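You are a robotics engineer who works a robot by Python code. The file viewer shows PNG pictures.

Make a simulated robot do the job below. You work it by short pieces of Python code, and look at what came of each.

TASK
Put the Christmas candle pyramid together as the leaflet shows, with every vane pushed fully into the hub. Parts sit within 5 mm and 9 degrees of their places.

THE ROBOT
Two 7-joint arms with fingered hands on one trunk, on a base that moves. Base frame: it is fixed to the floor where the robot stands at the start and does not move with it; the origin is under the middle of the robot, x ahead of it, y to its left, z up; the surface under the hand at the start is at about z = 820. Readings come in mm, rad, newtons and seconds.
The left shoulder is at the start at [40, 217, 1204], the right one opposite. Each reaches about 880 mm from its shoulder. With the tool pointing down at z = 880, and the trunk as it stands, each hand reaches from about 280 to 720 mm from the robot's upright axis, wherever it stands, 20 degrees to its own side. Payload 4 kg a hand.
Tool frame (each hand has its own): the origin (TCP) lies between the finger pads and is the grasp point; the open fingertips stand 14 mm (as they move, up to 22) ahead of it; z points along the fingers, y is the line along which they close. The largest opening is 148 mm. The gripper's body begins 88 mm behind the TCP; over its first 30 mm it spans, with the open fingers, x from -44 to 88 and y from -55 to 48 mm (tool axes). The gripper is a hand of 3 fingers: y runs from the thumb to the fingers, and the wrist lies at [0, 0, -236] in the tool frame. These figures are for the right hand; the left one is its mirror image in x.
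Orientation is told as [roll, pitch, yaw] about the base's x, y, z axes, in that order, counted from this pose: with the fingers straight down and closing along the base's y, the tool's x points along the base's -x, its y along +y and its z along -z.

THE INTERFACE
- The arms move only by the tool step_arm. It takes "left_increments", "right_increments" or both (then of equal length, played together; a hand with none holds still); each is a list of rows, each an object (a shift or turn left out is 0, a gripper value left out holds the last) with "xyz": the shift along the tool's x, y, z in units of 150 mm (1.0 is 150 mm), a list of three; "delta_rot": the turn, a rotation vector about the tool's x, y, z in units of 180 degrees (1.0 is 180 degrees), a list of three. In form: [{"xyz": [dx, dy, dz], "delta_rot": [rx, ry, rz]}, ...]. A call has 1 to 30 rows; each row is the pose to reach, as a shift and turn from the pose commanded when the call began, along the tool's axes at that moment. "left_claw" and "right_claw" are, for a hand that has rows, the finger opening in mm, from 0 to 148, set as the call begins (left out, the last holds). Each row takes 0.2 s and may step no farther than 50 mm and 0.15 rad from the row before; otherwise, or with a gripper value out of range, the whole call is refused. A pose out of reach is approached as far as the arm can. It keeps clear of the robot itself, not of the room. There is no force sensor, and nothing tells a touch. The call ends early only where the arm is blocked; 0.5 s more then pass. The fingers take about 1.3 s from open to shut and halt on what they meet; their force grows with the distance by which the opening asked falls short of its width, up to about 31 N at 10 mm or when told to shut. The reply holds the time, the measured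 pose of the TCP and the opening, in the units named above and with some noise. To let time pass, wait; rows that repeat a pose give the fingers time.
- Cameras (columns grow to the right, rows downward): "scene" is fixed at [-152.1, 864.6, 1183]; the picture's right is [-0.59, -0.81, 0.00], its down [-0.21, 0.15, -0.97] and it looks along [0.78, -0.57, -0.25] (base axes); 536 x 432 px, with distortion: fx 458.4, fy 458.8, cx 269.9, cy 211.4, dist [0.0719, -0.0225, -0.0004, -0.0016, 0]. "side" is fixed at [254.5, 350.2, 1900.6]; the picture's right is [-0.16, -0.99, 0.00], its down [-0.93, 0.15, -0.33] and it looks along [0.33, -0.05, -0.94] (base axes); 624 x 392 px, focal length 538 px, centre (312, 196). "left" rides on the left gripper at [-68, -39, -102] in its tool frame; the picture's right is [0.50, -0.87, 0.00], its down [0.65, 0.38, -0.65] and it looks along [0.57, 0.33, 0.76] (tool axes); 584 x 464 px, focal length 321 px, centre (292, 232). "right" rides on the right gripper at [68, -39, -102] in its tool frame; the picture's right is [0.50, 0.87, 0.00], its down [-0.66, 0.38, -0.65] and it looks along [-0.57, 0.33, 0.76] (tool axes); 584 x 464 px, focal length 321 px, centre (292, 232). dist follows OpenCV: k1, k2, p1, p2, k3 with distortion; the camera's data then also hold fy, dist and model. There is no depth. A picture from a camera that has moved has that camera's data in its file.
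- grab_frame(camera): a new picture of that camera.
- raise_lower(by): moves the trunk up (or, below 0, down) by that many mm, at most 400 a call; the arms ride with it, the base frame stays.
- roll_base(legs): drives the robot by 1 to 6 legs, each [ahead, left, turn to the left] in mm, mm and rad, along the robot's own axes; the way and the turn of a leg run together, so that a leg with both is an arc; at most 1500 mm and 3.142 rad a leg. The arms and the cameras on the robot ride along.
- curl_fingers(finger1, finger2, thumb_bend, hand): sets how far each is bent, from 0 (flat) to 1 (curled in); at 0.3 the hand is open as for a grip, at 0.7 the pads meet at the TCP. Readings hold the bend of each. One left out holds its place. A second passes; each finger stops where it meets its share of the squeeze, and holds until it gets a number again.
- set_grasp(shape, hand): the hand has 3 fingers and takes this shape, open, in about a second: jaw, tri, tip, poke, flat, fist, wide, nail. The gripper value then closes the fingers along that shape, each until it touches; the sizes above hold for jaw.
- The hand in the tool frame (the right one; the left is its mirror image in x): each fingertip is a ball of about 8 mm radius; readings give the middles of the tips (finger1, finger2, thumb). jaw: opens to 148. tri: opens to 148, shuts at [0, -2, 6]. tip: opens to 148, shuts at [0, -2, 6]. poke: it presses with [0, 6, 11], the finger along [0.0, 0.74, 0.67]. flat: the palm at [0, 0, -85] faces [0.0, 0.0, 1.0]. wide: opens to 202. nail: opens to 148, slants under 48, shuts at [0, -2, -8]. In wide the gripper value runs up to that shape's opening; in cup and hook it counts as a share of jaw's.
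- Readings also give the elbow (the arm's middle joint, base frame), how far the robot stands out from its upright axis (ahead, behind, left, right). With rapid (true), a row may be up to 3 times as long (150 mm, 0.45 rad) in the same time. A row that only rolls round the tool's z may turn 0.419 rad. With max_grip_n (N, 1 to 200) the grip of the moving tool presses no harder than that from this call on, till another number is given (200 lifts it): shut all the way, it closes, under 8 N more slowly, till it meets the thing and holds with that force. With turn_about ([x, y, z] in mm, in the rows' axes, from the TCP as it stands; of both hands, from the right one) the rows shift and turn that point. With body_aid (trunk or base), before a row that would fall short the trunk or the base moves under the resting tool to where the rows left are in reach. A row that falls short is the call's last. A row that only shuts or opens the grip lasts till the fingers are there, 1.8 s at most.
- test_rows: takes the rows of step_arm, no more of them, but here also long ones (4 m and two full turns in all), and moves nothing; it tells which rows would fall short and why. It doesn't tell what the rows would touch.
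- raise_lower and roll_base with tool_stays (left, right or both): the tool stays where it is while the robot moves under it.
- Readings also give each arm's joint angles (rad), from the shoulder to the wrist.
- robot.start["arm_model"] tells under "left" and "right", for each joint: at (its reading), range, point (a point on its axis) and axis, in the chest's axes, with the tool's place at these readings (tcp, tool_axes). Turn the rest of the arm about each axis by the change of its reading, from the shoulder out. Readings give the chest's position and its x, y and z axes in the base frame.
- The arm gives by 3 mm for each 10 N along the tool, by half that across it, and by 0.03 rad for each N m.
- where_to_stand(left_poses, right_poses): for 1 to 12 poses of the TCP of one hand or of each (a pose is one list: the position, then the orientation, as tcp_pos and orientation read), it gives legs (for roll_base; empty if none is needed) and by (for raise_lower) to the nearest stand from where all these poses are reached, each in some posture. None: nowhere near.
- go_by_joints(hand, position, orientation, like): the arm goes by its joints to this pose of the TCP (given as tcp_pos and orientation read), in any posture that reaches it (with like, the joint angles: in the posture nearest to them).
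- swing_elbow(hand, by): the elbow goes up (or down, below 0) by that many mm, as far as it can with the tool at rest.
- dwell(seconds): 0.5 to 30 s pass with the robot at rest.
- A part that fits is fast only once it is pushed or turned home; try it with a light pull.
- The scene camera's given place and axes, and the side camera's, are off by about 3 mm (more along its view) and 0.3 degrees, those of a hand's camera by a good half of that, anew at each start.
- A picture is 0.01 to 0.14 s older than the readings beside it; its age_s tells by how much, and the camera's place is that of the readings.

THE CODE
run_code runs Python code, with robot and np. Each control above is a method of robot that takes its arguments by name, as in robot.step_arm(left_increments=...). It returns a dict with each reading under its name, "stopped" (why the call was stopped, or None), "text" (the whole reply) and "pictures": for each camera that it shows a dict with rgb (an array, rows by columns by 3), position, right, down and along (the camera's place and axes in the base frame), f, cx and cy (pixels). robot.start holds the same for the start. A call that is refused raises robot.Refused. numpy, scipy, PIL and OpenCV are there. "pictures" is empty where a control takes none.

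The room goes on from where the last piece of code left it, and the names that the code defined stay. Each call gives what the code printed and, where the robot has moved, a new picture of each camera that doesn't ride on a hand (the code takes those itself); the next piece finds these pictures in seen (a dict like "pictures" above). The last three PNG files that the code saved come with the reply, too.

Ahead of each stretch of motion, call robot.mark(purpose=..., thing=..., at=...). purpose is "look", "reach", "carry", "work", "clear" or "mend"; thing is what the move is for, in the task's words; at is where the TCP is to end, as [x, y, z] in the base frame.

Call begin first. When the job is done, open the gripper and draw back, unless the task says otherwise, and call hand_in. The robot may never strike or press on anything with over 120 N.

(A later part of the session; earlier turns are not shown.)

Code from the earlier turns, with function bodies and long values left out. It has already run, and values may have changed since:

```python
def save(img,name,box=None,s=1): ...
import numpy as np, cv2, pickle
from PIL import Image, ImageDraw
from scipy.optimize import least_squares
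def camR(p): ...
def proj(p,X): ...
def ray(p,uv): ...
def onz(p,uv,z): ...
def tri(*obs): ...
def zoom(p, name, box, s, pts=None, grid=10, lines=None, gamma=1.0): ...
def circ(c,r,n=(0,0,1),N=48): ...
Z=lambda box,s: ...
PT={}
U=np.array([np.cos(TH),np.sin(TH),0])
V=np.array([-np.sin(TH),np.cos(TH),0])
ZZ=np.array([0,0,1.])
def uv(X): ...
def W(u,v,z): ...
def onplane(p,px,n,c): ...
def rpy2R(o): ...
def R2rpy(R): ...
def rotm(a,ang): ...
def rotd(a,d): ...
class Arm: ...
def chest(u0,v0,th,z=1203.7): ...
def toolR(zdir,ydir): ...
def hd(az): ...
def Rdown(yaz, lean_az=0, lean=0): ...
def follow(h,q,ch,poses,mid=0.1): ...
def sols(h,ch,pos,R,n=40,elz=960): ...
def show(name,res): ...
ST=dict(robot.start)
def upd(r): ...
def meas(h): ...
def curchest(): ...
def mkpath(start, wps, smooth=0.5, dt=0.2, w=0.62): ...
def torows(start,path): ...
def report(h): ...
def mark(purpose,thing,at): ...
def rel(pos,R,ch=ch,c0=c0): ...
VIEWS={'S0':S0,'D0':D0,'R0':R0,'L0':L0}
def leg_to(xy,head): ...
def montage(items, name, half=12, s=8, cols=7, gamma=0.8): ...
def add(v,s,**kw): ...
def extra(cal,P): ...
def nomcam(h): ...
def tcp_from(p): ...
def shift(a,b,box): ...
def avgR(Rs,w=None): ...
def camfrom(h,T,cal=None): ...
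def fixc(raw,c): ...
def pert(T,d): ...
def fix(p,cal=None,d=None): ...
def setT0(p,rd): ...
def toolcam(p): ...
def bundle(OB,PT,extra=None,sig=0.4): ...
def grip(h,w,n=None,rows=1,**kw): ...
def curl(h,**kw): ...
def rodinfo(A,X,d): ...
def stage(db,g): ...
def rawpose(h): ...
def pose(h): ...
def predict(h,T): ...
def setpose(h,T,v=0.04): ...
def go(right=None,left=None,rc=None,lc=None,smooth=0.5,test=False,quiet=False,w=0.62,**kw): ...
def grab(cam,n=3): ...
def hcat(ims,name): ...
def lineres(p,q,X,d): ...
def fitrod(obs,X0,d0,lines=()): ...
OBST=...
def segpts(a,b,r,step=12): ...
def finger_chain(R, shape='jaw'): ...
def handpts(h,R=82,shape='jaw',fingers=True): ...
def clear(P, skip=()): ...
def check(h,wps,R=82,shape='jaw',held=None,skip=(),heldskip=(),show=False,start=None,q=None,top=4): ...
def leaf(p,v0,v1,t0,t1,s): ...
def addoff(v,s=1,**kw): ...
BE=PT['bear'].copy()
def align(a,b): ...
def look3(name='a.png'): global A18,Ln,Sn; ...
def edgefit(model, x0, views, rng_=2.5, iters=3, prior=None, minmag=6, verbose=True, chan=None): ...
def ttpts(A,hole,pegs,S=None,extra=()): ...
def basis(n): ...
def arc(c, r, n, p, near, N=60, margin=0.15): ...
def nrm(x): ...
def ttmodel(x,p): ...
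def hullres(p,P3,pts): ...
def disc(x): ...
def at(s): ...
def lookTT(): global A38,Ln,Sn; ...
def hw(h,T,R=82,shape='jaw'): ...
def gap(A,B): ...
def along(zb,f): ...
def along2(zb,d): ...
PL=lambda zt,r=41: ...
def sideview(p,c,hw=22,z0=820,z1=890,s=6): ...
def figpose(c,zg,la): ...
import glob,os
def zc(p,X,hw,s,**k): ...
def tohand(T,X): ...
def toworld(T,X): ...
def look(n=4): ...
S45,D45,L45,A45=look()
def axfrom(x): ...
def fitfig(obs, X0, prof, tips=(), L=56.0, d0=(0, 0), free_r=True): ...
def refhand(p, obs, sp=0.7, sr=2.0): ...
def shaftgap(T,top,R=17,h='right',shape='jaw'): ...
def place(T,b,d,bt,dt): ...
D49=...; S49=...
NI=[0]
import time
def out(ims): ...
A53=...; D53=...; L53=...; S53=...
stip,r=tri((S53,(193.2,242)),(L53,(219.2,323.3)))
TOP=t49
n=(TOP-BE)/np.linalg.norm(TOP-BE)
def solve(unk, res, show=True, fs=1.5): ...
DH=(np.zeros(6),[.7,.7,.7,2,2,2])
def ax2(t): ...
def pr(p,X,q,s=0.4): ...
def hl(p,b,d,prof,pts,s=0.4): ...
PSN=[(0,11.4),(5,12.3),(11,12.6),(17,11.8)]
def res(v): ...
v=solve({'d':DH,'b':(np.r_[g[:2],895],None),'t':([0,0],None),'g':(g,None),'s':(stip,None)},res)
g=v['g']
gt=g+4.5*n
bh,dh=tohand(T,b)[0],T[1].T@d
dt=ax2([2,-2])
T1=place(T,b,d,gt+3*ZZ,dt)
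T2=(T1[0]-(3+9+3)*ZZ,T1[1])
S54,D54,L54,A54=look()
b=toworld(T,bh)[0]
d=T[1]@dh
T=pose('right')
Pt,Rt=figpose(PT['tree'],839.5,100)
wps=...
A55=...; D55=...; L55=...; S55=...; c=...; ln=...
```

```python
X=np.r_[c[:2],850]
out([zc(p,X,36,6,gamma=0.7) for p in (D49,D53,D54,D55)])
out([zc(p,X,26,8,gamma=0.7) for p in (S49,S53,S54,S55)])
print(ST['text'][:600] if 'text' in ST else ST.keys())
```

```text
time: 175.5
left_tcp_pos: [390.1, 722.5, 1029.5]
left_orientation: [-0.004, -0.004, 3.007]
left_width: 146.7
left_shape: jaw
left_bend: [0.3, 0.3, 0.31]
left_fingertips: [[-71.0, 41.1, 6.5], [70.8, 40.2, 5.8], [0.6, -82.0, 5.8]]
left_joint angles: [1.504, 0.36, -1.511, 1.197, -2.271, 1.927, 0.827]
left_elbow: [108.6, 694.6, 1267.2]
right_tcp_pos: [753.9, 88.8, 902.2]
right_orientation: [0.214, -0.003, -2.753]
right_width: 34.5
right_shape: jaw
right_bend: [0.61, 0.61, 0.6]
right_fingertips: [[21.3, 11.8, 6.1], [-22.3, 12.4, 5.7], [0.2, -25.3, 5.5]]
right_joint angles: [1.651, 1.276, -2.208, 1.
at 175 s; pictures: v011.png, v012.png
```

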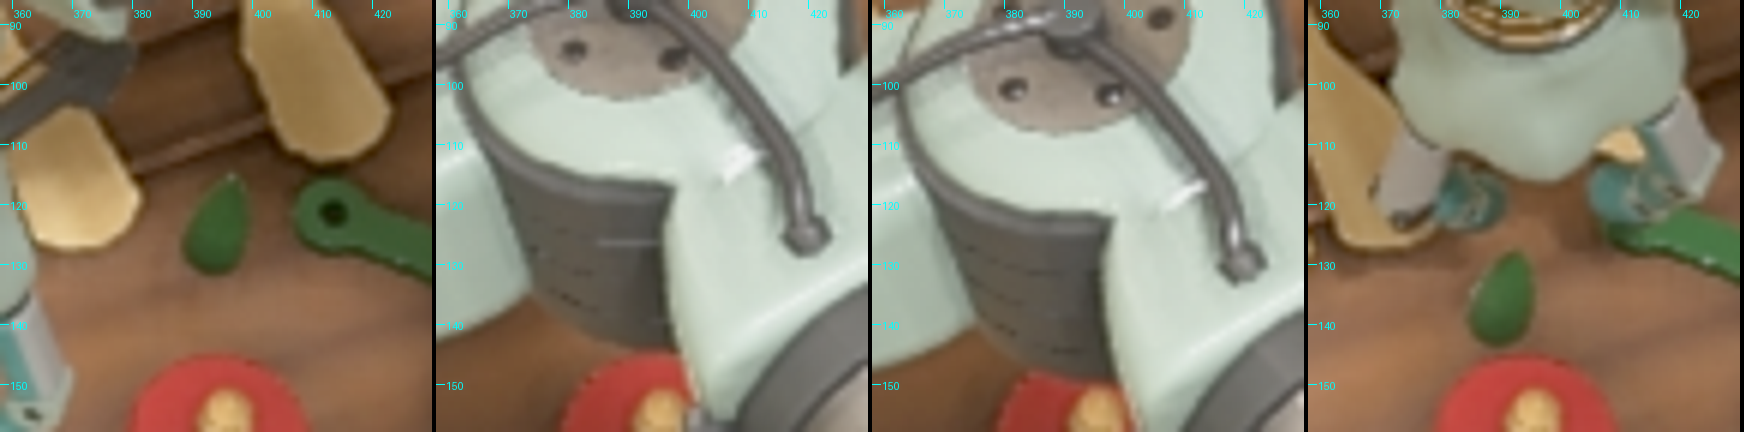

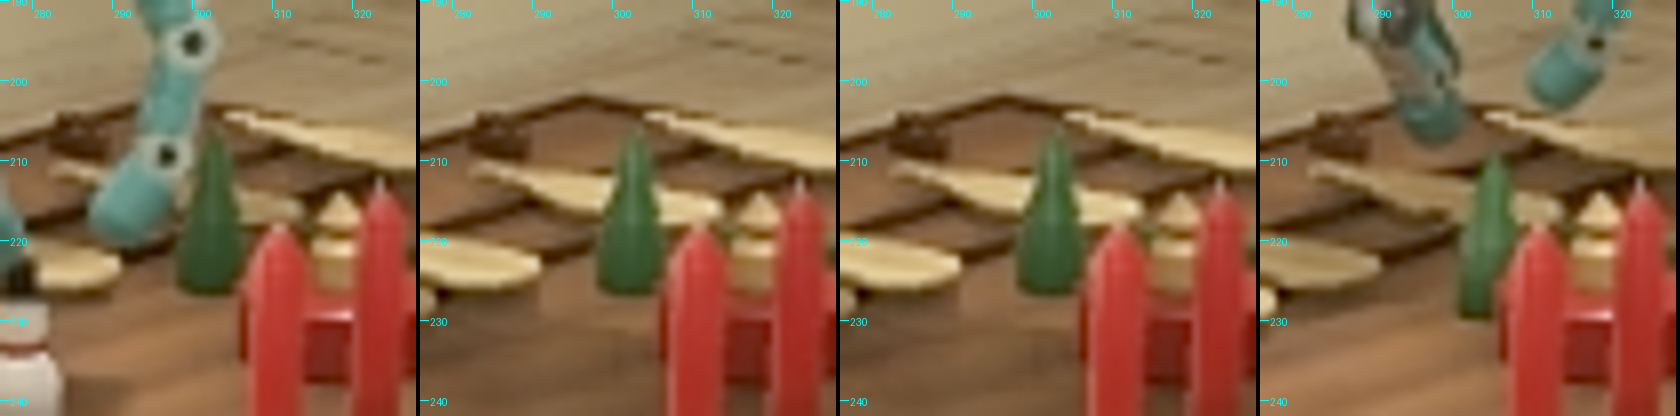

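View /workdir/runs/start0/v009.png

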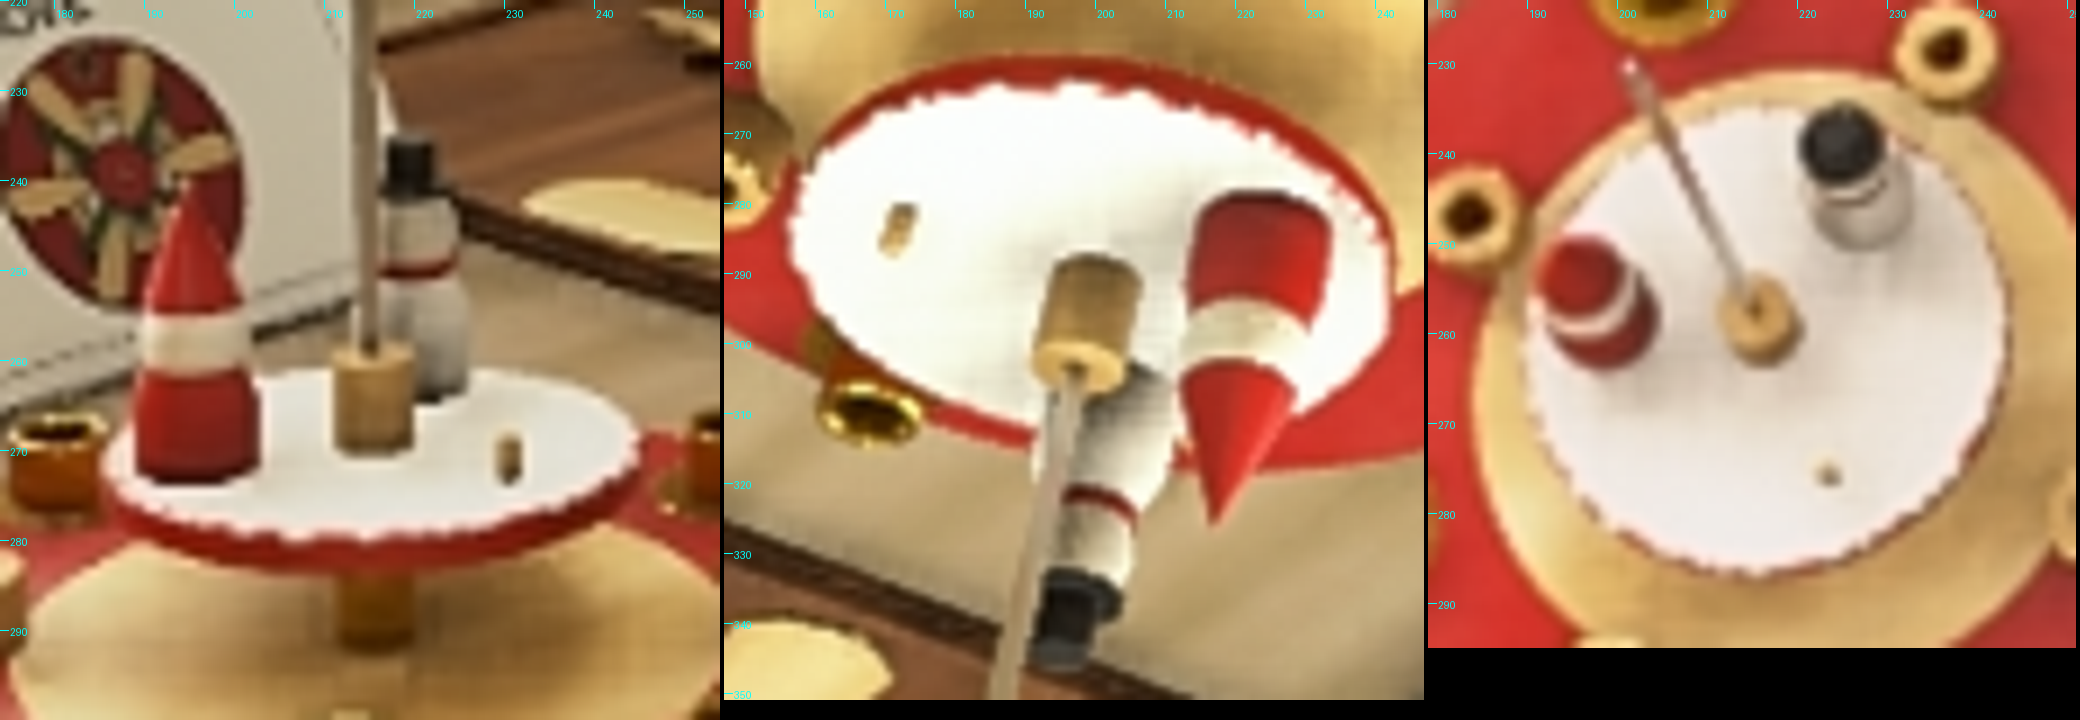

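```python
tip,r=tri((D55,(392.2,128.0)),(S55,(305.2,208.8))); print(uv(tip),r)
tip0,r=tri((D49,(396.5,114.9)),(S54,(302.8,205.8))); print(uv(tip0),r,uv(PT['tree']))
c=tip+(PT['tree']-tip0)
ln=[circ(np.r_[c[:2],825.5],12),circ(np.r_[c[:2],838],11),np.array([np.r_[c[:2],826],np.r_[c[:2],881]])]
dif=np.abs(D55['rgb'].astype(int)-D45['rgb']).max(2); 
out([zoom(A55,None,(170,90,280,200),6,lines=ln,gamma=0.7),zoom(D55,None,(260,30,530,260),3),zoom(np.clip(dif*3,0,255).astype(np.uint8),None,(260,30,530,260),2)])
```

```text
[732.24 -55.97 880.43] [ 0.27  0.19 -0.4  -0.07]
[756.81 -77.11 880.43] [ 0.35  0.24 -0.53 -0.09] [755.88 -76.65 880.1 ]
Traceback (most recent call last):
  File "code110", line 7, in <module>
    out([zoom(A55,None,(170,90,280,200),6,lines=ln,gamma=0.7),zoom(D55,None,(260,30,530,260),3),zoom(np.clip(dif*3,0,255).astype(np.uint8),None,(260,30,530,260),2)])
                                                                                                ~~~~^^^^^^^^^^^^^^^^^^^^^^^^^^^^^^^^^^^^^^^^^^^^^^^^^^^^^^^^^^^^^^^
TypeError: color must be int or single-element tuple
at 175 s; pictures: none, as the robot has not moved
```

```python
dif=np.clip(np.abs(D55['rgb'].astype(int)-D45['rgb'])*3,0,255).astype(np.uint8)
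out([zoom(A55,None,(170,90,280,200),6,lines=ln,gamma=0.7),zoom(D55,None,(260,30,530,260),3),zoom(dif,None,(260,30,530,260),2)])
```

```text
at 175 s; pictures: none, as the robot has not moved
```

```python
def out(ims):
    time.sleep(1.1); NI[0]+=1; hcat(ims,'v%03d.png'%NI[0])
out([zoom(A55,None,(170,90,280,200),6,lines=ln,gamma=0.7),zoom(D55,None,(260,30,530,260),3),zoom(dif,None,(260,30,530,260),2)])
```

```text
at 175 s; pictures: none, as the robot has not moved
```

```python
print(NI, [(f,round(os.path.getmtime(f)-time.time(),1),os.path.getsize(f)) for f in sorted(glob.glob('v0*.png'))])
```

```text
[14] [('v001.png', -302.8, 832144), ('v002.png', -302.5, 262759), ('v003.png', -252.2, 300327), ('v004.png', -238.2, 674830), ('v005.png', -230.1, 726353), ('v006.png', -201.0, 802783), ('v007.png', -186.6, 718045), ('v008.png', -125.1, 820352), ('v009.png', -74.1, 856983), ('v010.png', -73.5, 578647), ('v011.png', -49.5, 463527), ('v012.png', -48.8, 443323), ('v013.png', -21.6, 992014), ('v014.png', -9.3, 992014)]
at 175 s; pictures: none, as the robot has not moved
```

View /workdir/runs/start0/v014.png

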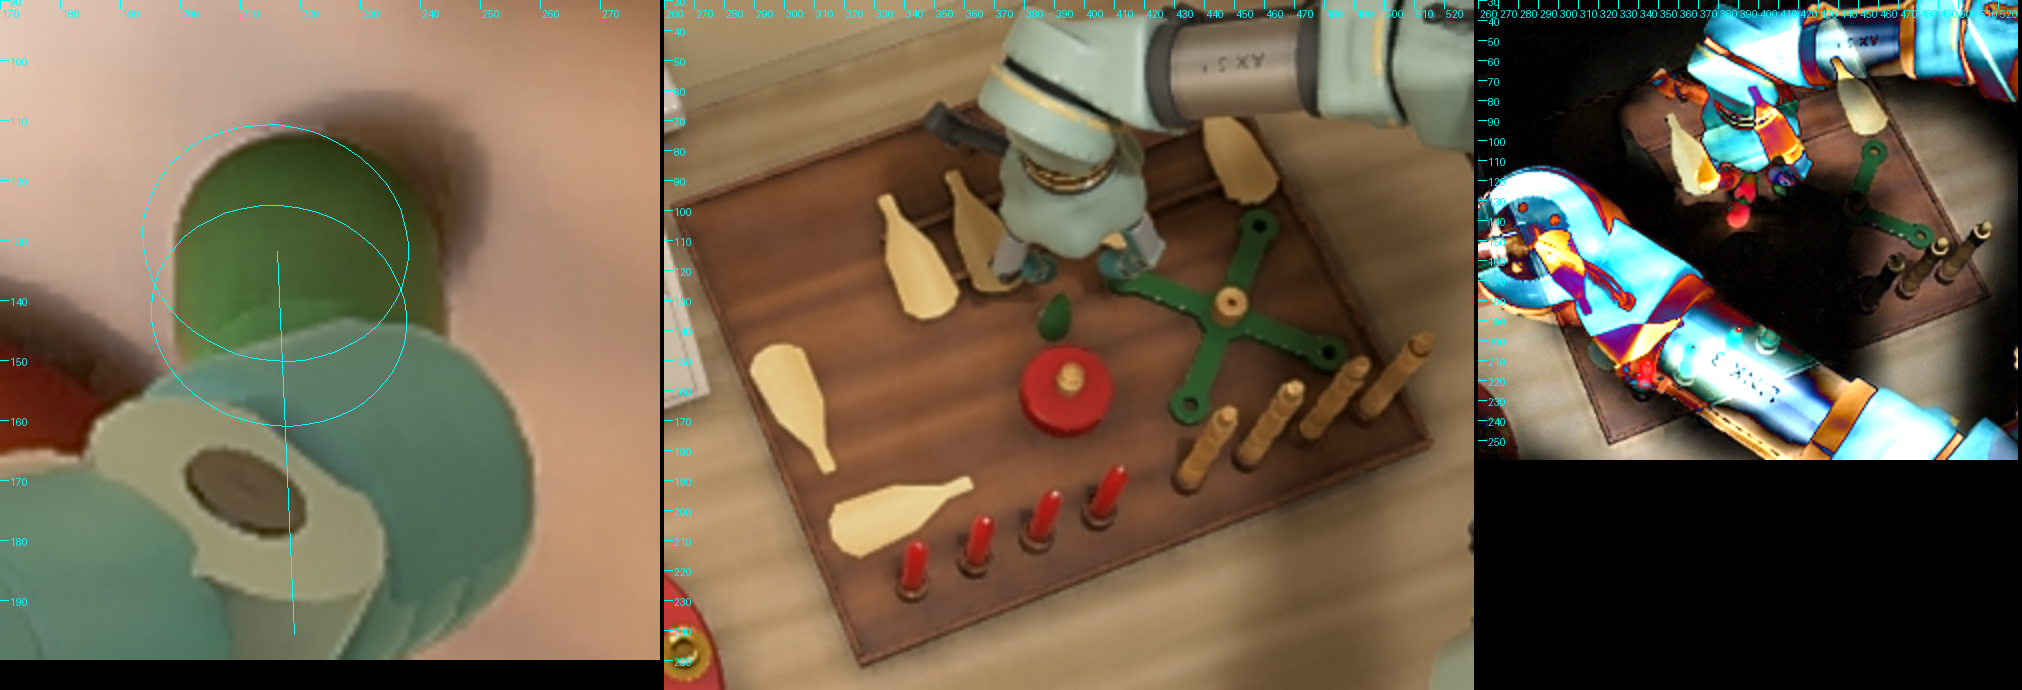

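```python
def out(ims):
    NI[0]+=1; n='v%03d.png'%NI[0]; hcat(ims,n); im=Image.open(n)
    if max(im.size)>1990: s=1990/max(im.size); im.resize((int(im.width*s),int(im.height*s)),Image.LANCZOS).save(n)
S56,D56,L56,A56=look(6)
cb=onz(A56,(221.3,132.3),825.5); print(uv(cb))
ln=[circ(np.r_[cb[:2],825.5],12),np.array([np.r_[cb[:2],826],np.r_[cb[:2],881]])]
X=np.r_[cb[:2],850]
out([zoom(A56,None,(180,100,260,170),8,lines=ln,gamma=0.7),zc(D56,X,16,20,lines=ln,gamma=.7),zc(S56,X,16,20,lines=ln,gamma=.7)])
```

```text
[732.43 -58.02 825.5 ]
at 175 s; pictures: v015.png
```

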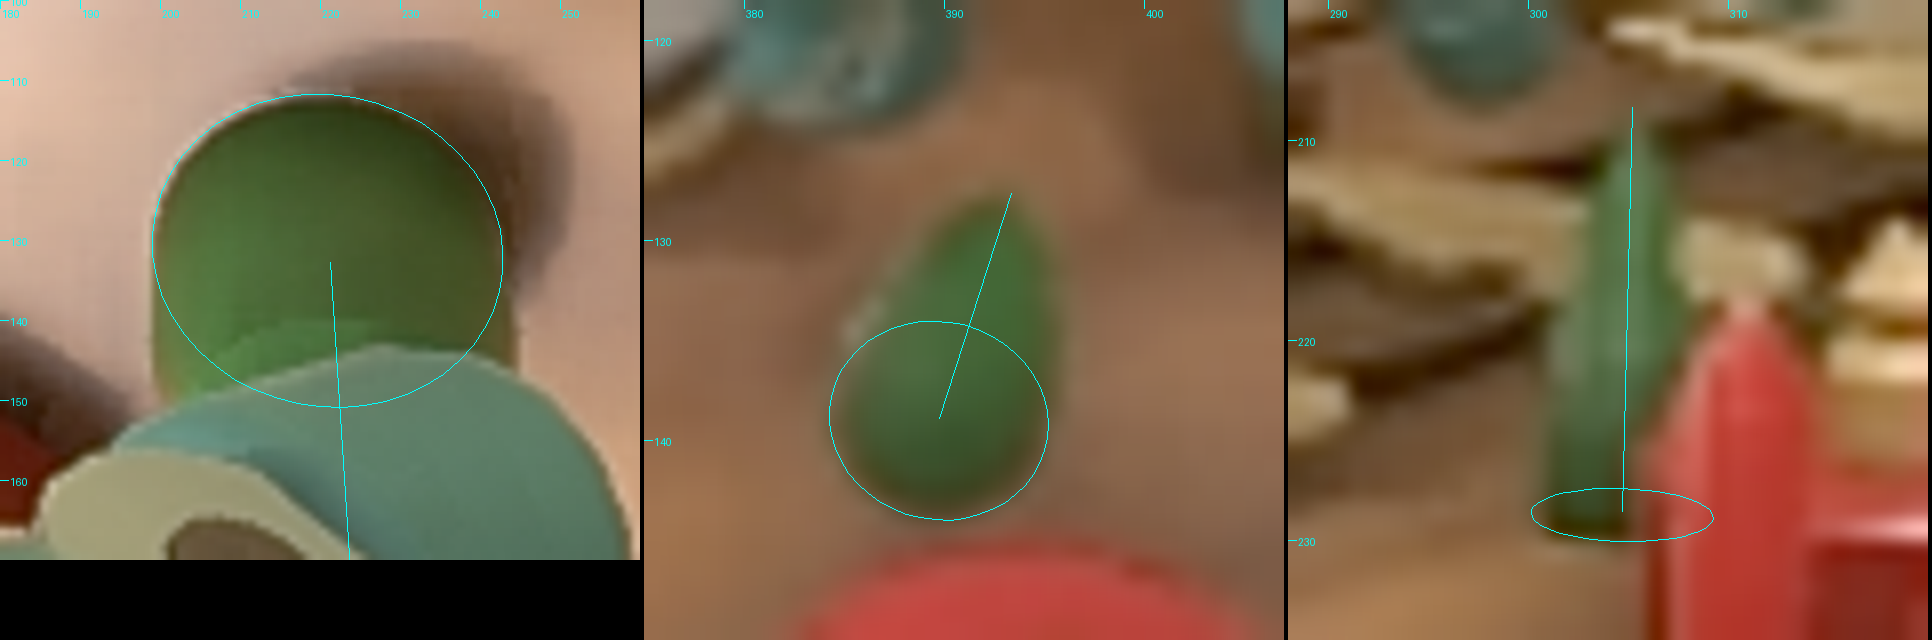

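```python
PT['tree']=np.r_[cb[:2],881]; OBST['tree']=(732.4,-58,12,881)
Pt,Rt=figpose(PT['tree'],839,103)
wps=[(Pt+[0,0,58],Rt,90),(Pt,Rt,70)]
check('right',wps,R=24.5,skip=('tree',),top=5)
mark('reach','tree figure',Pt)
go(right=wps,smooth=0.35)
A57=grab('right',3); c=PT['tree']
ln=[circ(np.r_[c[:2],825.5],12),circ(np.r_[c[:2],838],11),np.array([np.r_[c[:2],826],np.r_[c[:2],881]])]
out([zoom(A57,None,(220,130,370,330),4,lines=ln,gamma=.7),zoom(A57,None,(220,130,370,330),4,gamma=.7)]); print(ST['right_fingertips'])
```

```text
clear: [(('hand', 'table'), -6, 8), (('hand', 'cross'), -2, 8), (('hand', 'hub'), 4, 8), (('hand', 'k4'), 85, 8), (('hand', 'p1'), 89, 4)] q [ 1.27  1.24 -1.89  1.58 -2.23  1.33 -1.08] err 0.0
right uv [731.45 -55.96 844.87] xyz [726.58 101.14 844.87] z [ 0.05 -0.2  -0.98] y [ 0.22 -0.95  0.2 ] w 34.4 q [ 1.46  1.23 -2.15  1.6  -2.15  1.23 -1.02] el [ 577. -179. 1250.] t 177.5
  raw miss [-0.9   1.09 -0.  ] rot deg [ 0.31 -0.01 -0.13] rows 8
[[21.3, 11.8, 6.1], [-22.3, 12.4, 5.7], [0.2, -23.9, 5.2]]
at 178 s; pictures: scene, side, v016.png
```

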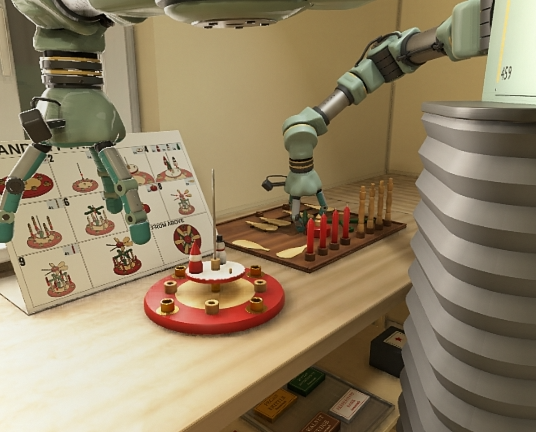

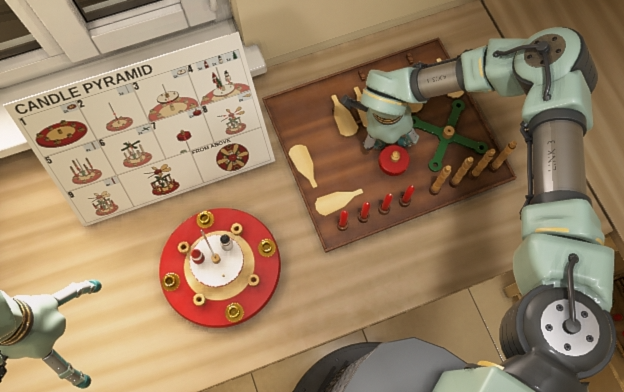

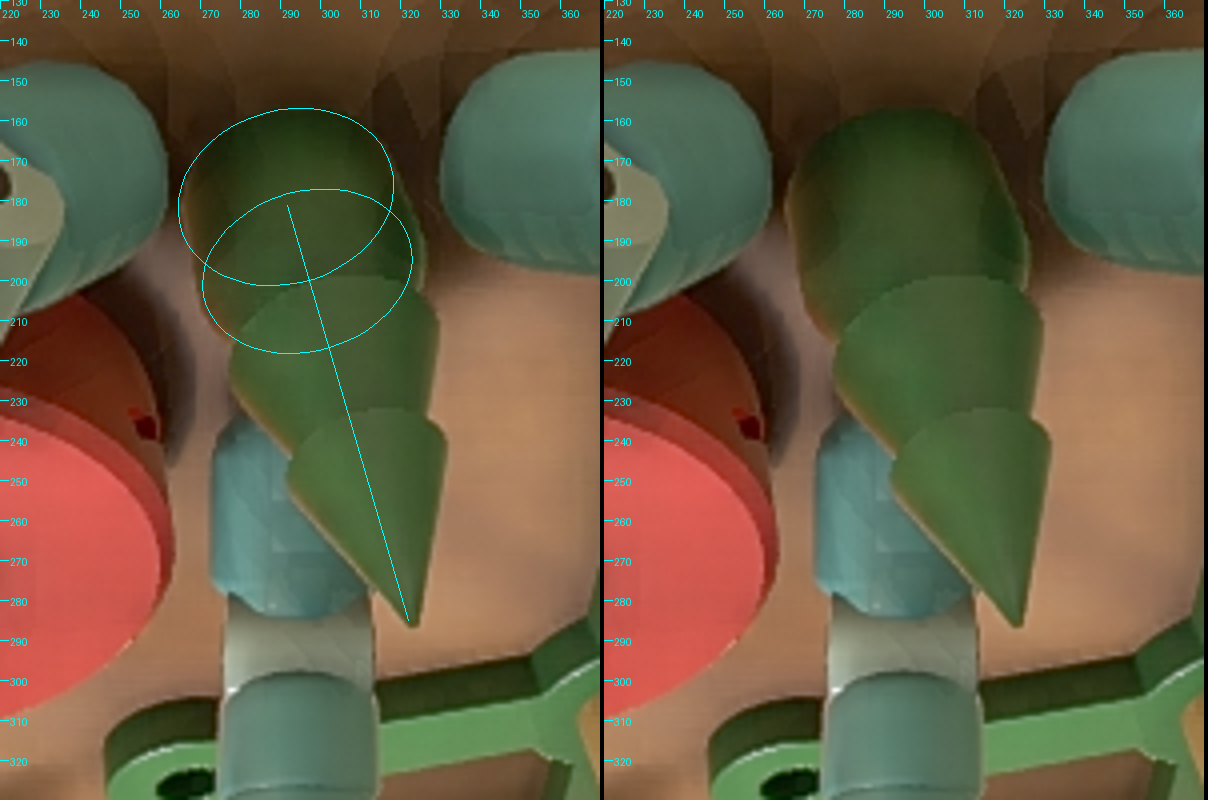

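```python
Tg=pose('right')
grip('right',18,4)
A58=grab('right',3)
mark('carry','tree figure',PT['g189']+[0,0,15])
go(right=[(Tg[0]+[0,0,30],Tg[1],80)],smooth=0.3)
A59=grab('right',3)
out([zoom(p,None,(250,140,350,300),5,gamma=.7) for p in (A57,A58,A59)]); print(ST['right_fingertips'])
X,r=tri((D55,(223.5,275.6)),(L55,(171.9,283.7)),(S55,(230.5,270.9))); print(uv(X),r); PT['g189']=X
```

```text
right width 20.6 tips [[15.7, 8.3, 5.7], [-16.2, 8.3, 6.5], [-0.2, -17.7, 5.8]] bend [0.65, 0.64, 0.64] t 178.6
right uv [731.86 -56.93 873.79] xyz [727.19 100.29 873.79] z [ 0.05 -0.2  -0.98] y [ 0.22 -0.95  0.2 ] w 20.1 q [ 1.54  1.27 -2.14  1.66 -2.18  1.32 -1.06] el [ 570. -192. 1266.] t 179.9
  raw miss [ 0.8  -1.87 -2.09] rot deg [-0.03 -0.02 -0.06] rows 4
[[15.7, 8.3, 5.7], [-16.2, 8.3, 6.5], [-0.2, -17.7, 5.8]]
[564.61 371.48 882.67] [-0.11 -0.16 -0.12  0.02 -0.02  0.13]
at 180 s; pictures: scene, side, v017.png
```

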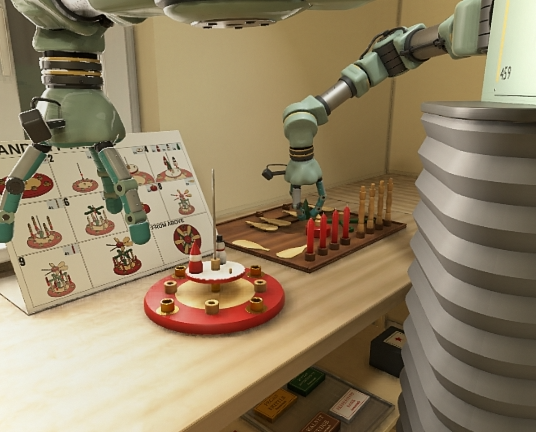

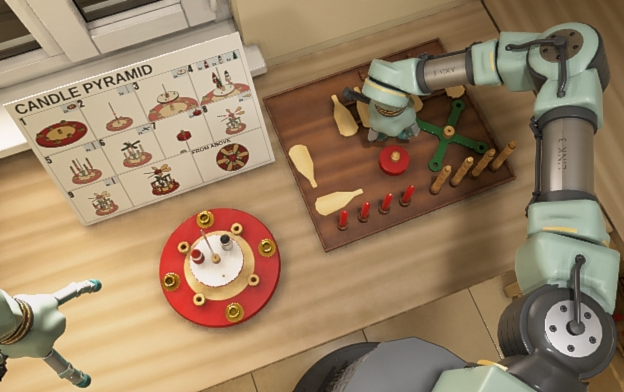

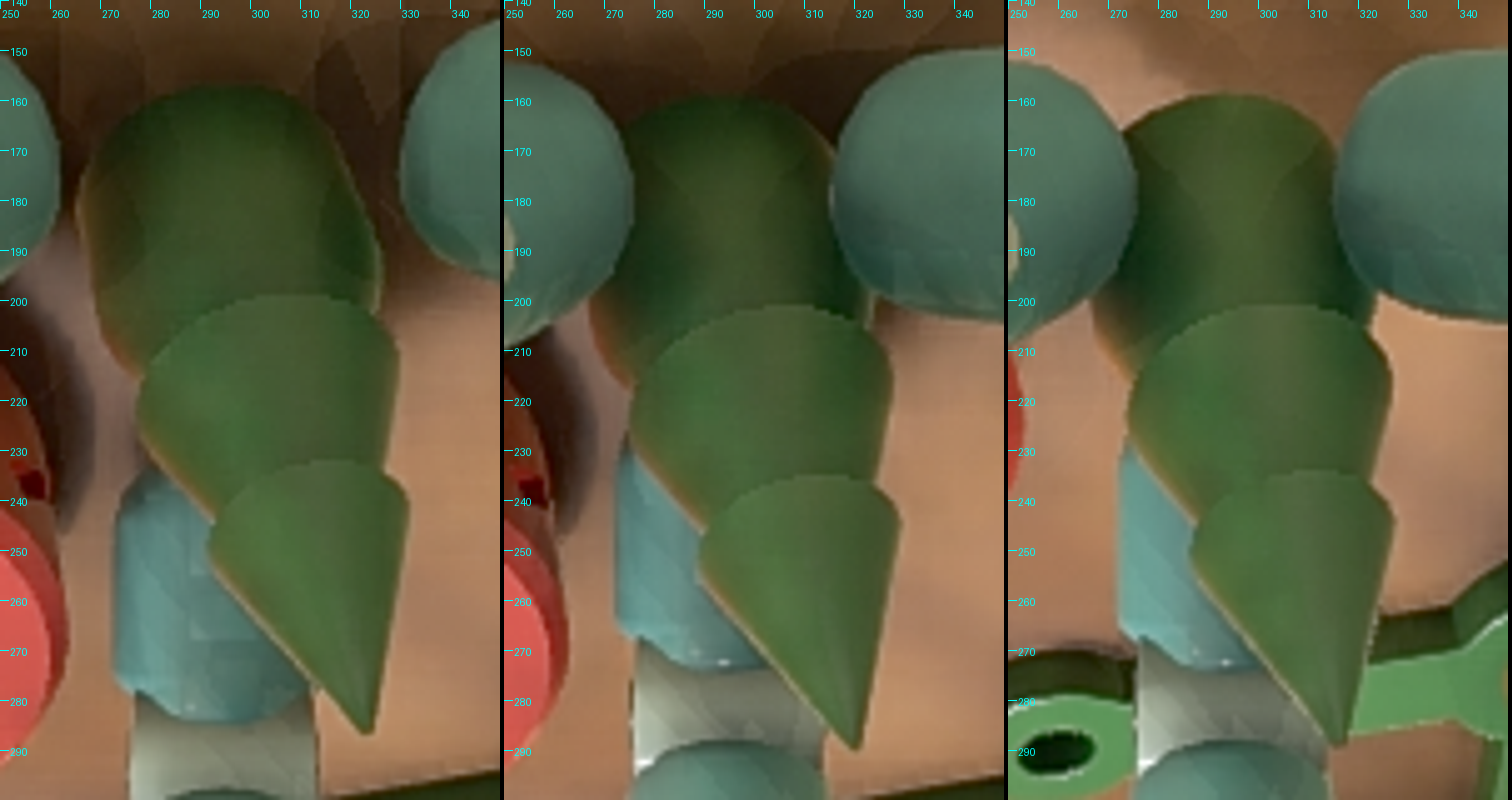

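```python
g=PT['g189']; del OBST['tree']
TH_F=10.5; P1,R1=figpose(g,887+10+14,187)
T=pose('right')
held=[(*tohand(Tg,np.r_[c[:2],z])[0],12) for z in (837,850,865)]
wps=[(T[0]+[0,0,50],T[1],170),(W(670,60,975),Rdown(308,128,12),280),(W(545,260,965),Rdown(355,175,11),280),(P1+[0,0,25]+hd(200)*40,R1,220),(P1+[0,0,8]+hd(187)*4,R1,100),(P1,R1,50)]
check('right',wps,R=19,held=held,show=True,top=6)
if go(right=wps,test=True):
    go(right=wps,max_grip_n=2.5)
    S60,D60,L60,A60=look()
    T=pose('right'); X=toworld(T,[0,0,5])[0]
    out([zc(S60,X,32,10),zc(L60,X,45,7),zoom(A60,None,(240,110,380,320),4,gamma=.8)])
```

```text
0 [ 1.51  1.27 -2.09  1.65 -2.19  1.36 -1.09] 0.0 [ 573. -192. 1263.]
4 [ 1.61  1.27 -1.96  1.95 -2.35  1.67 -1.22] 0.0 [ 575. -189. 1279.]
8 [ 1.61  1.01 -1.94  2.19 -2.42  1.74 -1.24] 0.0 [ 617. -104. 1284.]
12 [ 1.6   0.65 -1.95  2.2  -2.43  1.69 -1.3 ] 0.0 [ 637.   26. 1283.]
16 [ 1.55  0.37 -1.96  1.87 -2.33  1.53 -1.51] 0.0 [ 618.  128. 1268.]
19 [ 1.54  0.36 -1.99  1.79 -2.31  1.47 -1.55] 0.0 [ 617.  130. 1262.]
clear: [(('hand', 'shaft'), -7, 19), (('hand', 'table_tt'), -1, 19), (('held', 'table_tt'), 1, 19), (('hand', 'hub'), 10, 0), (('held', 'shaft'), 10, 19), (('hand', 'fn'), 15, 19)] q [ 1.54  0.36 -1.99  1.79 -2.31  1.47 -1.55] err 0.0
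20 rows: ok
right uv [562.83 370.72 916.76] xyz [470.94 482.11 916.76] z [ 0.17  0.02 -0.98] y [0.98 0.12 0.18] w 19.2 q [ 1.58  0.36 -2.04  1.83 -2.27  1.41 -1.5 ] el [ 613.  132. 1278.] t 185.1
  raw miss [-0.69 -0.63 -0.14] rot deg [0.03 0.36 0.12] rows 20
at 185 s; pictures: scene, side, v018.png
```

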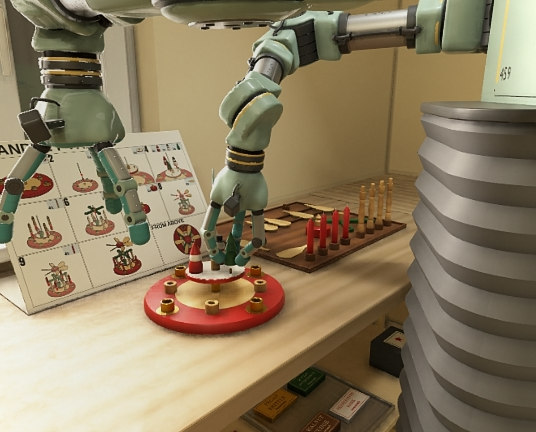

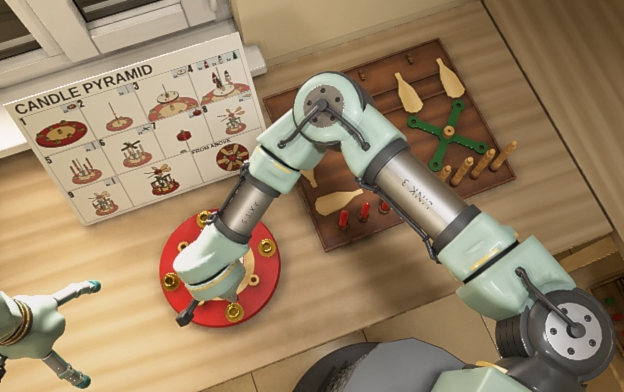

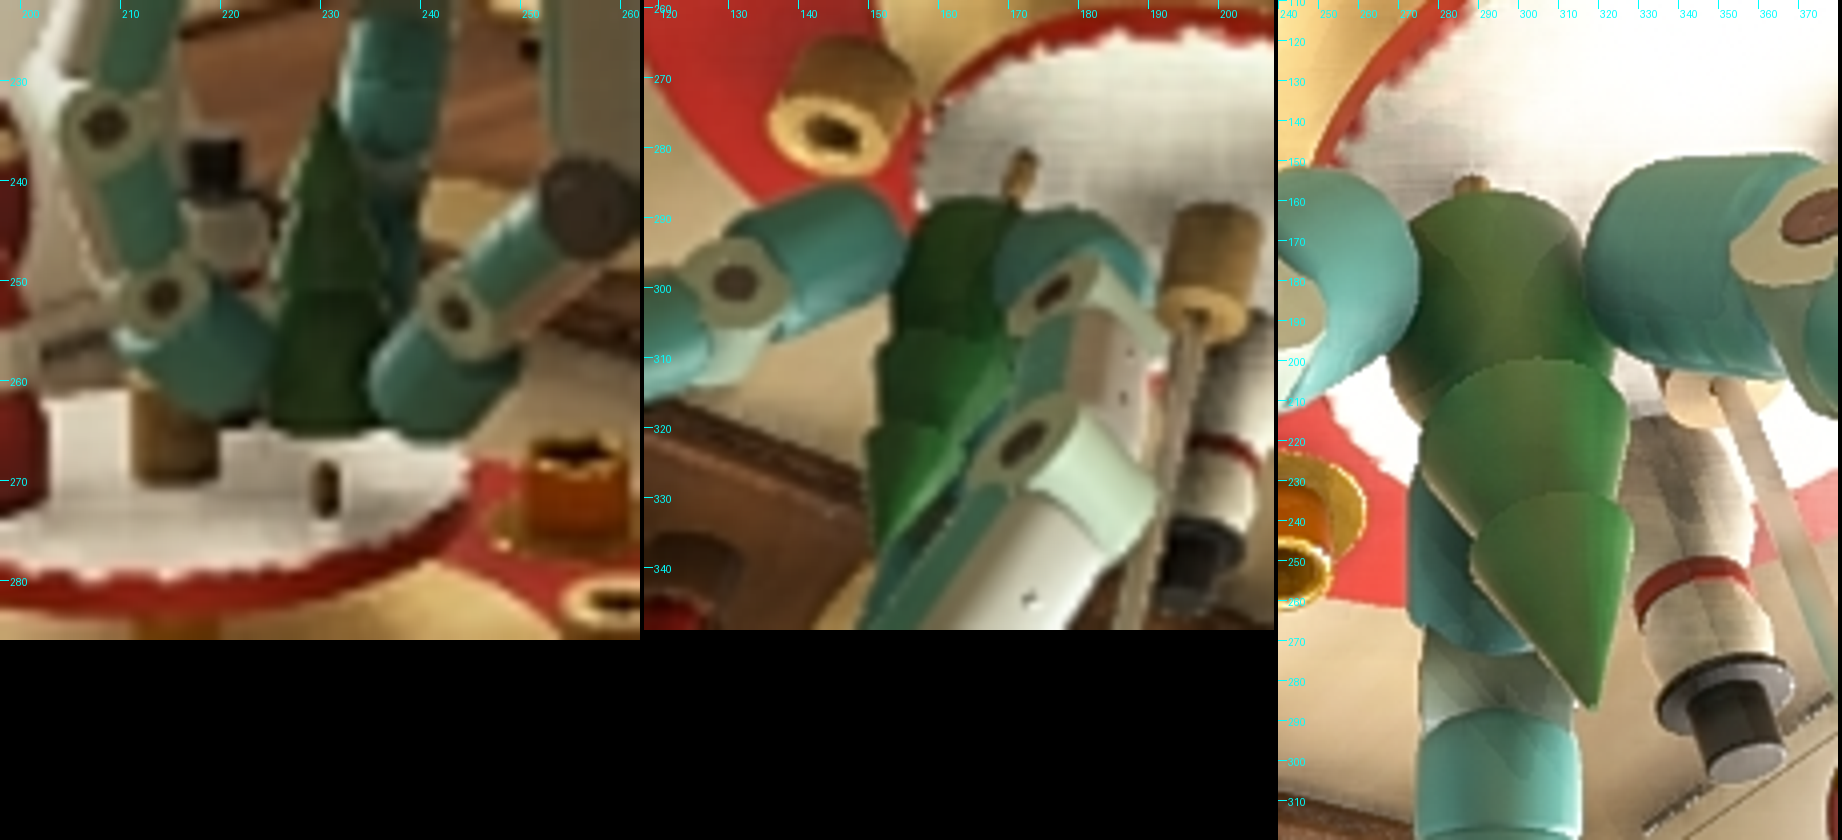

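```python
TOP,r=tri((S55,(213.3,169.2)),(D55,(201.5,230.5))); n=(TOP-BE)/np.linalg.norm(TOP-BE)
PTR=[(0,11.7),(14,11.7)]
def res(v):
    A=fix(A60,None,v['d']); d=ax2(v['t']); b=v['b']; g=v['g']
    return [hl(A,b,d,PTR,[(272.5,166),(280,160),(293,157.3),(305,160),(312,166.5),(315.5,173)]),pr(A,b+v['L']*d,(318.7,287.5)),
      pr(S60,b+v['L']*d,(231,231),0.7),hl(S60,b,d,PTR,[(225,264.6),(230.5,265.8),(235,265.4)]),pr(S60,b+24*d,(230.9,250.7))[:1],
      hl(L60,b,d,PTR,[(156.5,291.5),(160,288),(165,287),(170,288.3),(153.3,302)]),
      pr(A,g-4.5*n,(288,157.8)),pr(D55,g,(223.5,275.6)),pr(L60,g,(171.9,283.7)),pr(S60,g,(230.5,270.9))]
v=solve({'d':DH,'b':(np.r_[g[:2],895],None),'t':([0,0],None),'g':(g,None),'L':(56,0.7)},res)
```

```text
res [-2.1  1.   1.1  0.7 -1.2 -0.2] | [-0.1  0. ] | [-1.1  0.3] | [-0.5 -0.   0.3] | [-0.2] | [-0.2 -0.6 -0.1 -1.4 -0.9] | [-0.4 -0.8] | [ 0.1 -1.6] | [0.3 1.8] | [-0.3 -0.2]
{'d': ([-0.35, -0.53, 0.15, 0.2, 0.35, -0.02], [0.43, 0.4, 0.59, 1.99, 2.01, 2.0]), 'b': ([563.93, 370.03, 895.89], [0.39, 0.46, 0.57]), 't': ([4.65, -2.45], [2.35, 2.02]), 'g': ([565.41, 370.9, 882.67], [0.46, 0.46, 0.63]), 'L': (56.14, 0.61)}
at 185 s; pictures: none, as the robot has not moved
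```

```python
T=fix(A60,None,v['d'])['T']; setpose('right',T,0.1); b=v['b']; d=ax2(v['t']); g=v['g']; gt=g+4.5*n
bh,dh=tohand(T,b)[0],T[1].T@d
dt=ax2([1,-1])
T1=place(T,b,d,gt+2.5*ZZ,dt); T2=(T1[0]-(2.5+9+4.5)*ZZ-0.6*U,T1[1]); print(shaftgap(T1,TOP,19))
go(right=[(*T1,22),(*T2,12)],smooth=0.3,max_grip_n=3.5)
S61,D61,L61,A61=look()
T=A61['T']; b=toworld(T,bh)[0]; d=T[1]@dh; print(uv(b),uv(d*100),ST['right_fingertips'])
ln=[circ(b,11.7,d),np.array([b,b+56*d])]
out([zc(S61,np.r_[BE[:2],895],40,9,lines=ln),zc(L61,b+15*ZZ,40,7,lines=ln),zoom(A61,None,(250,130,370,310),4,lines=ln)])
```

```text
(np.float64(13.2), array([   0.,   34., -101.,   16.]), np.float64(1015.0))
right uv [562.96 371.34 894.18] xyz [470.93 482.74 894.18] z [ 0.21  0.01 -0.98] y [0.97 0.12 0.21] w 20.0 q [ 1.55  0.31 -2.08  1.79 -2.33  1.41 -1.46] el [ 610.  144. 1263.] t 187.5
  raw miss [ 0.57  0.23 -0.91] rot deg [-0.3  -0.38 -0.04] rows 10
[565.35 370.74 873.25] [  0.66  -0.74 100.  ] [[16.0, 7.9, 6.4], [-14.8, 9.0, 6.6], [-0.2, -17.7, 5.8]]
at 188 s; pictures: scene, side, v019.png
```

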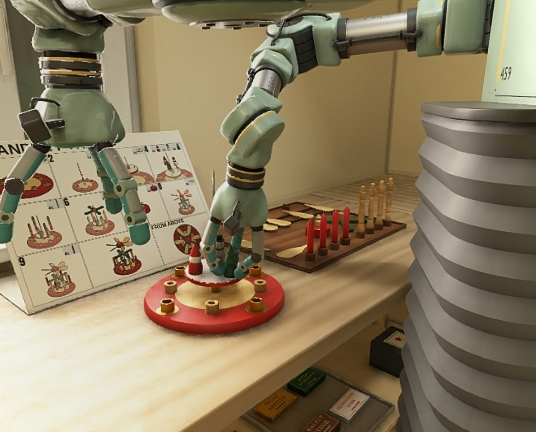

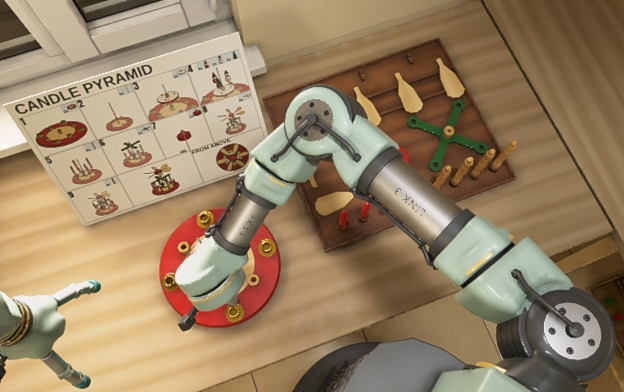

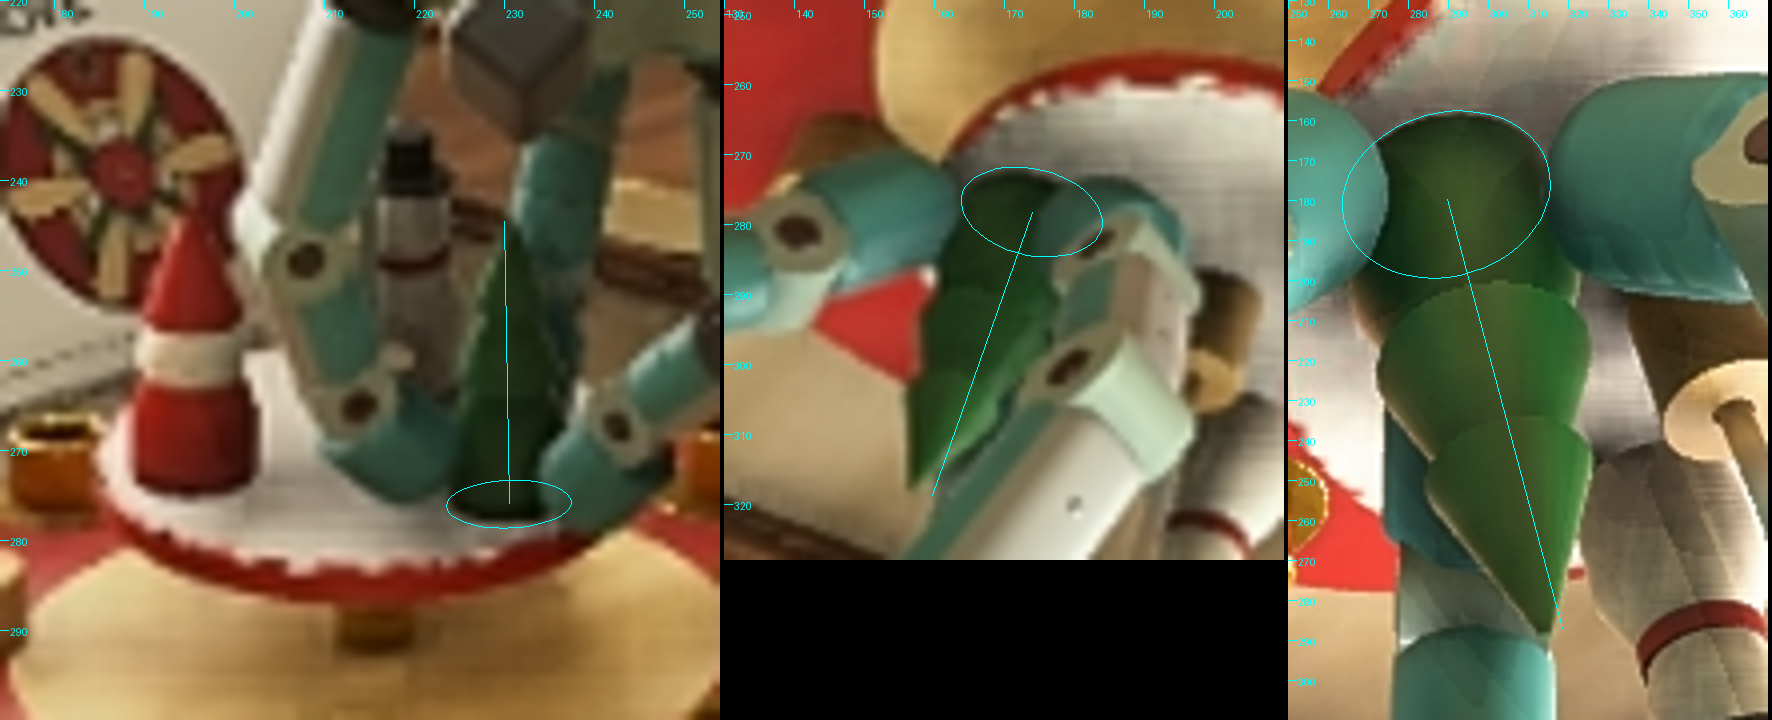

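```python
ims=[]
for k,p in (('p1',A55),('p1',S55),('p4',S55)):
    ims.append(sideview(p,PT[k],hw=16,z0=820,z1=965,s=6))
for nm,p in VIEWS.items():
    if p['cam']=='right':
        q=proj(p,np.array([np.r_[PT['p1'][:2],830],np.r_[PT['p1'][:2],955]]))
        if (q>0).all() and (q[:,0]<584).all() and (q[:,1]<464).all(): ims.append(sideview(p,PT['p1'],hw=16,z0=820,z1=965,s=6)); print(nm)
out(ims)
```

```text
R0
at 188 s; pictures: v020.png
```

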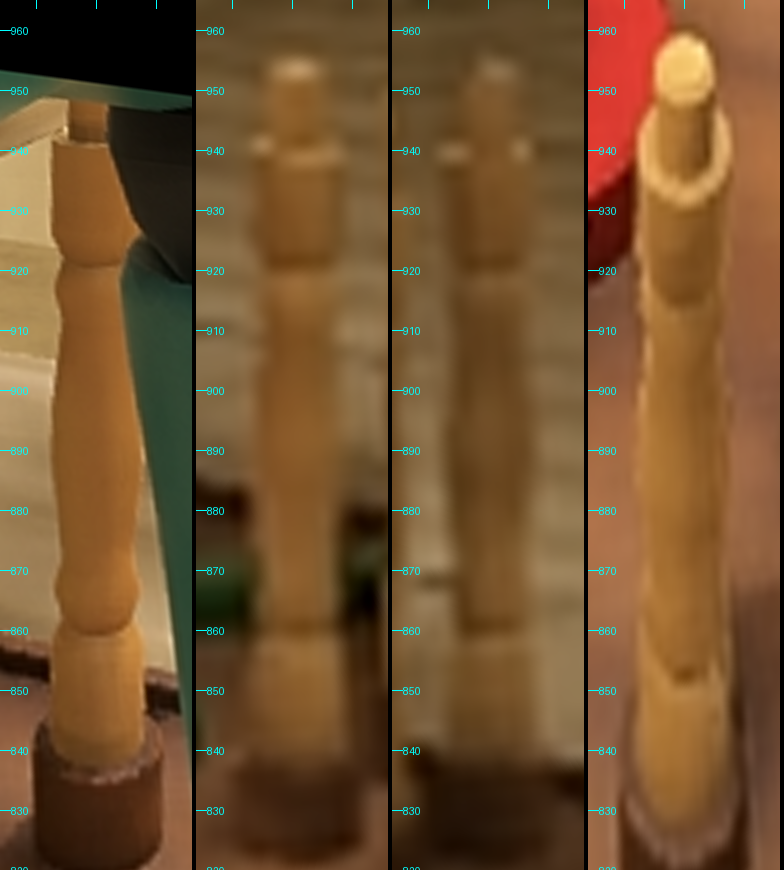

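```python
T=pose('right'); OBST['ft']=(565,371,12,932)
def vpose(c,zg,yaz): return np.r_[c[:2],zg+6],Rdown(yaz)
Pp,Rp=vpose(PT['p1'],932,270)
wps=[(T[0]+50*ZZ+10*hd(187),T[1],90),(W(520,310,975),Rdown(355,180,10),200),(W(560,60,1005),Rdown(300,150,4),280),(Pp+[0,0,62],Rp,260),(Pp+[0,0,38],Rp,120)]
check('right',wps,R=24,show=True,top=7)
if go(right=wps,test=True):
    mark('clear','tree figure',wps[0][0]); grip('right',31)
    mark('reach','first post',Pp); go(right=wps)
    S62,D62,L62,A62=look()
    def postl(b,d=ZZ): return [circ(b+d*h,r,d) for h,r in ((0,4.8),(13,7.5),(30,7.5),(100,7.5),(114.7,7.5),(127.5,4.8))]
    c=PT['p1']; ln=postl(np.r_[c[:2],825.8])
    out([zc(S62,np.r_[BE[:2],895],40,9),zc(L62,np.r_[BE[:2],895],50,6),zc(D62,np.r_[BE[:2],885],36,9)])
    out([zoom(A62,None,(230,60,360,240),5,lines=ln),Image.fromarray(A62['rgb'])])
```

```text
0 [ 1.54  0.31 -2.07  1.78 -2.32  1.41 -1.47] 0.0 [ 612.  146. 1263.]
4 [ 1.65  0.38 -2.02  1.98 -2.29  1.52 -1.35] 0.0 [ 620.  123. 1302.]
8 [ 1.68  0.72 -1.99  2.32 -2.34  1.64 -0.97] 0.0 [ 636.   -0. 1307.]
12 [ 1.69  1.18 -1.95  2.45 -2.34  1.72 -0.87] 0.0 [ 592. -159. 1296.]
16 [ 1.62  1.67 -1.82  2.36 -2.28  1.74 -1.  ] 0.0 [ 472. -290. 1279.]
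20 [ 1.46  1.8  -1.77  2.23 -2.2   1.57 -0.98] 0.0 [ 431. -314. 1287.]
clear: [(('hand', 'table_tt'), -9, 0), (('hand', 'ft'), -6, 3), (('hand', 'shaft'), -2, 0), (('hand', 'p1'), 9, 20), (('hand', 'base'), 11, 0), (('hand', 'fn'), 15, 0), (('hand', 'fs'), 18, 0)] q [ 1.46  1.8  -1.77  2.23 -2.2   1.57 -0.98] err 0.0
21 rows: ok
right width 29.7 tips [[21.4, 11.5, 6.0], [-21.8, 13.7, 7.1], [0.1, -23.2, 6.0]] bend [0.62, 0.61, 0.62] t 188.9
right uv [589.6  -96.2  975.21] xyz [596.56  31.61 975.21] z [ 0.  0. -1.] y [ 0. -1. -0.] w 31.4 q [ 1.74  1.84 -1.98  2.24 -2.27  1.68 -1.05] el [ 419. -319. 1262.] t 194.1
  raw miss [ 0.82 -0.35 -0.8 ] rot deg [ 0.25 -0.14  0.2 ] rows 21
at 194 s; pictures: scene, side, v021.png, v022.png
```

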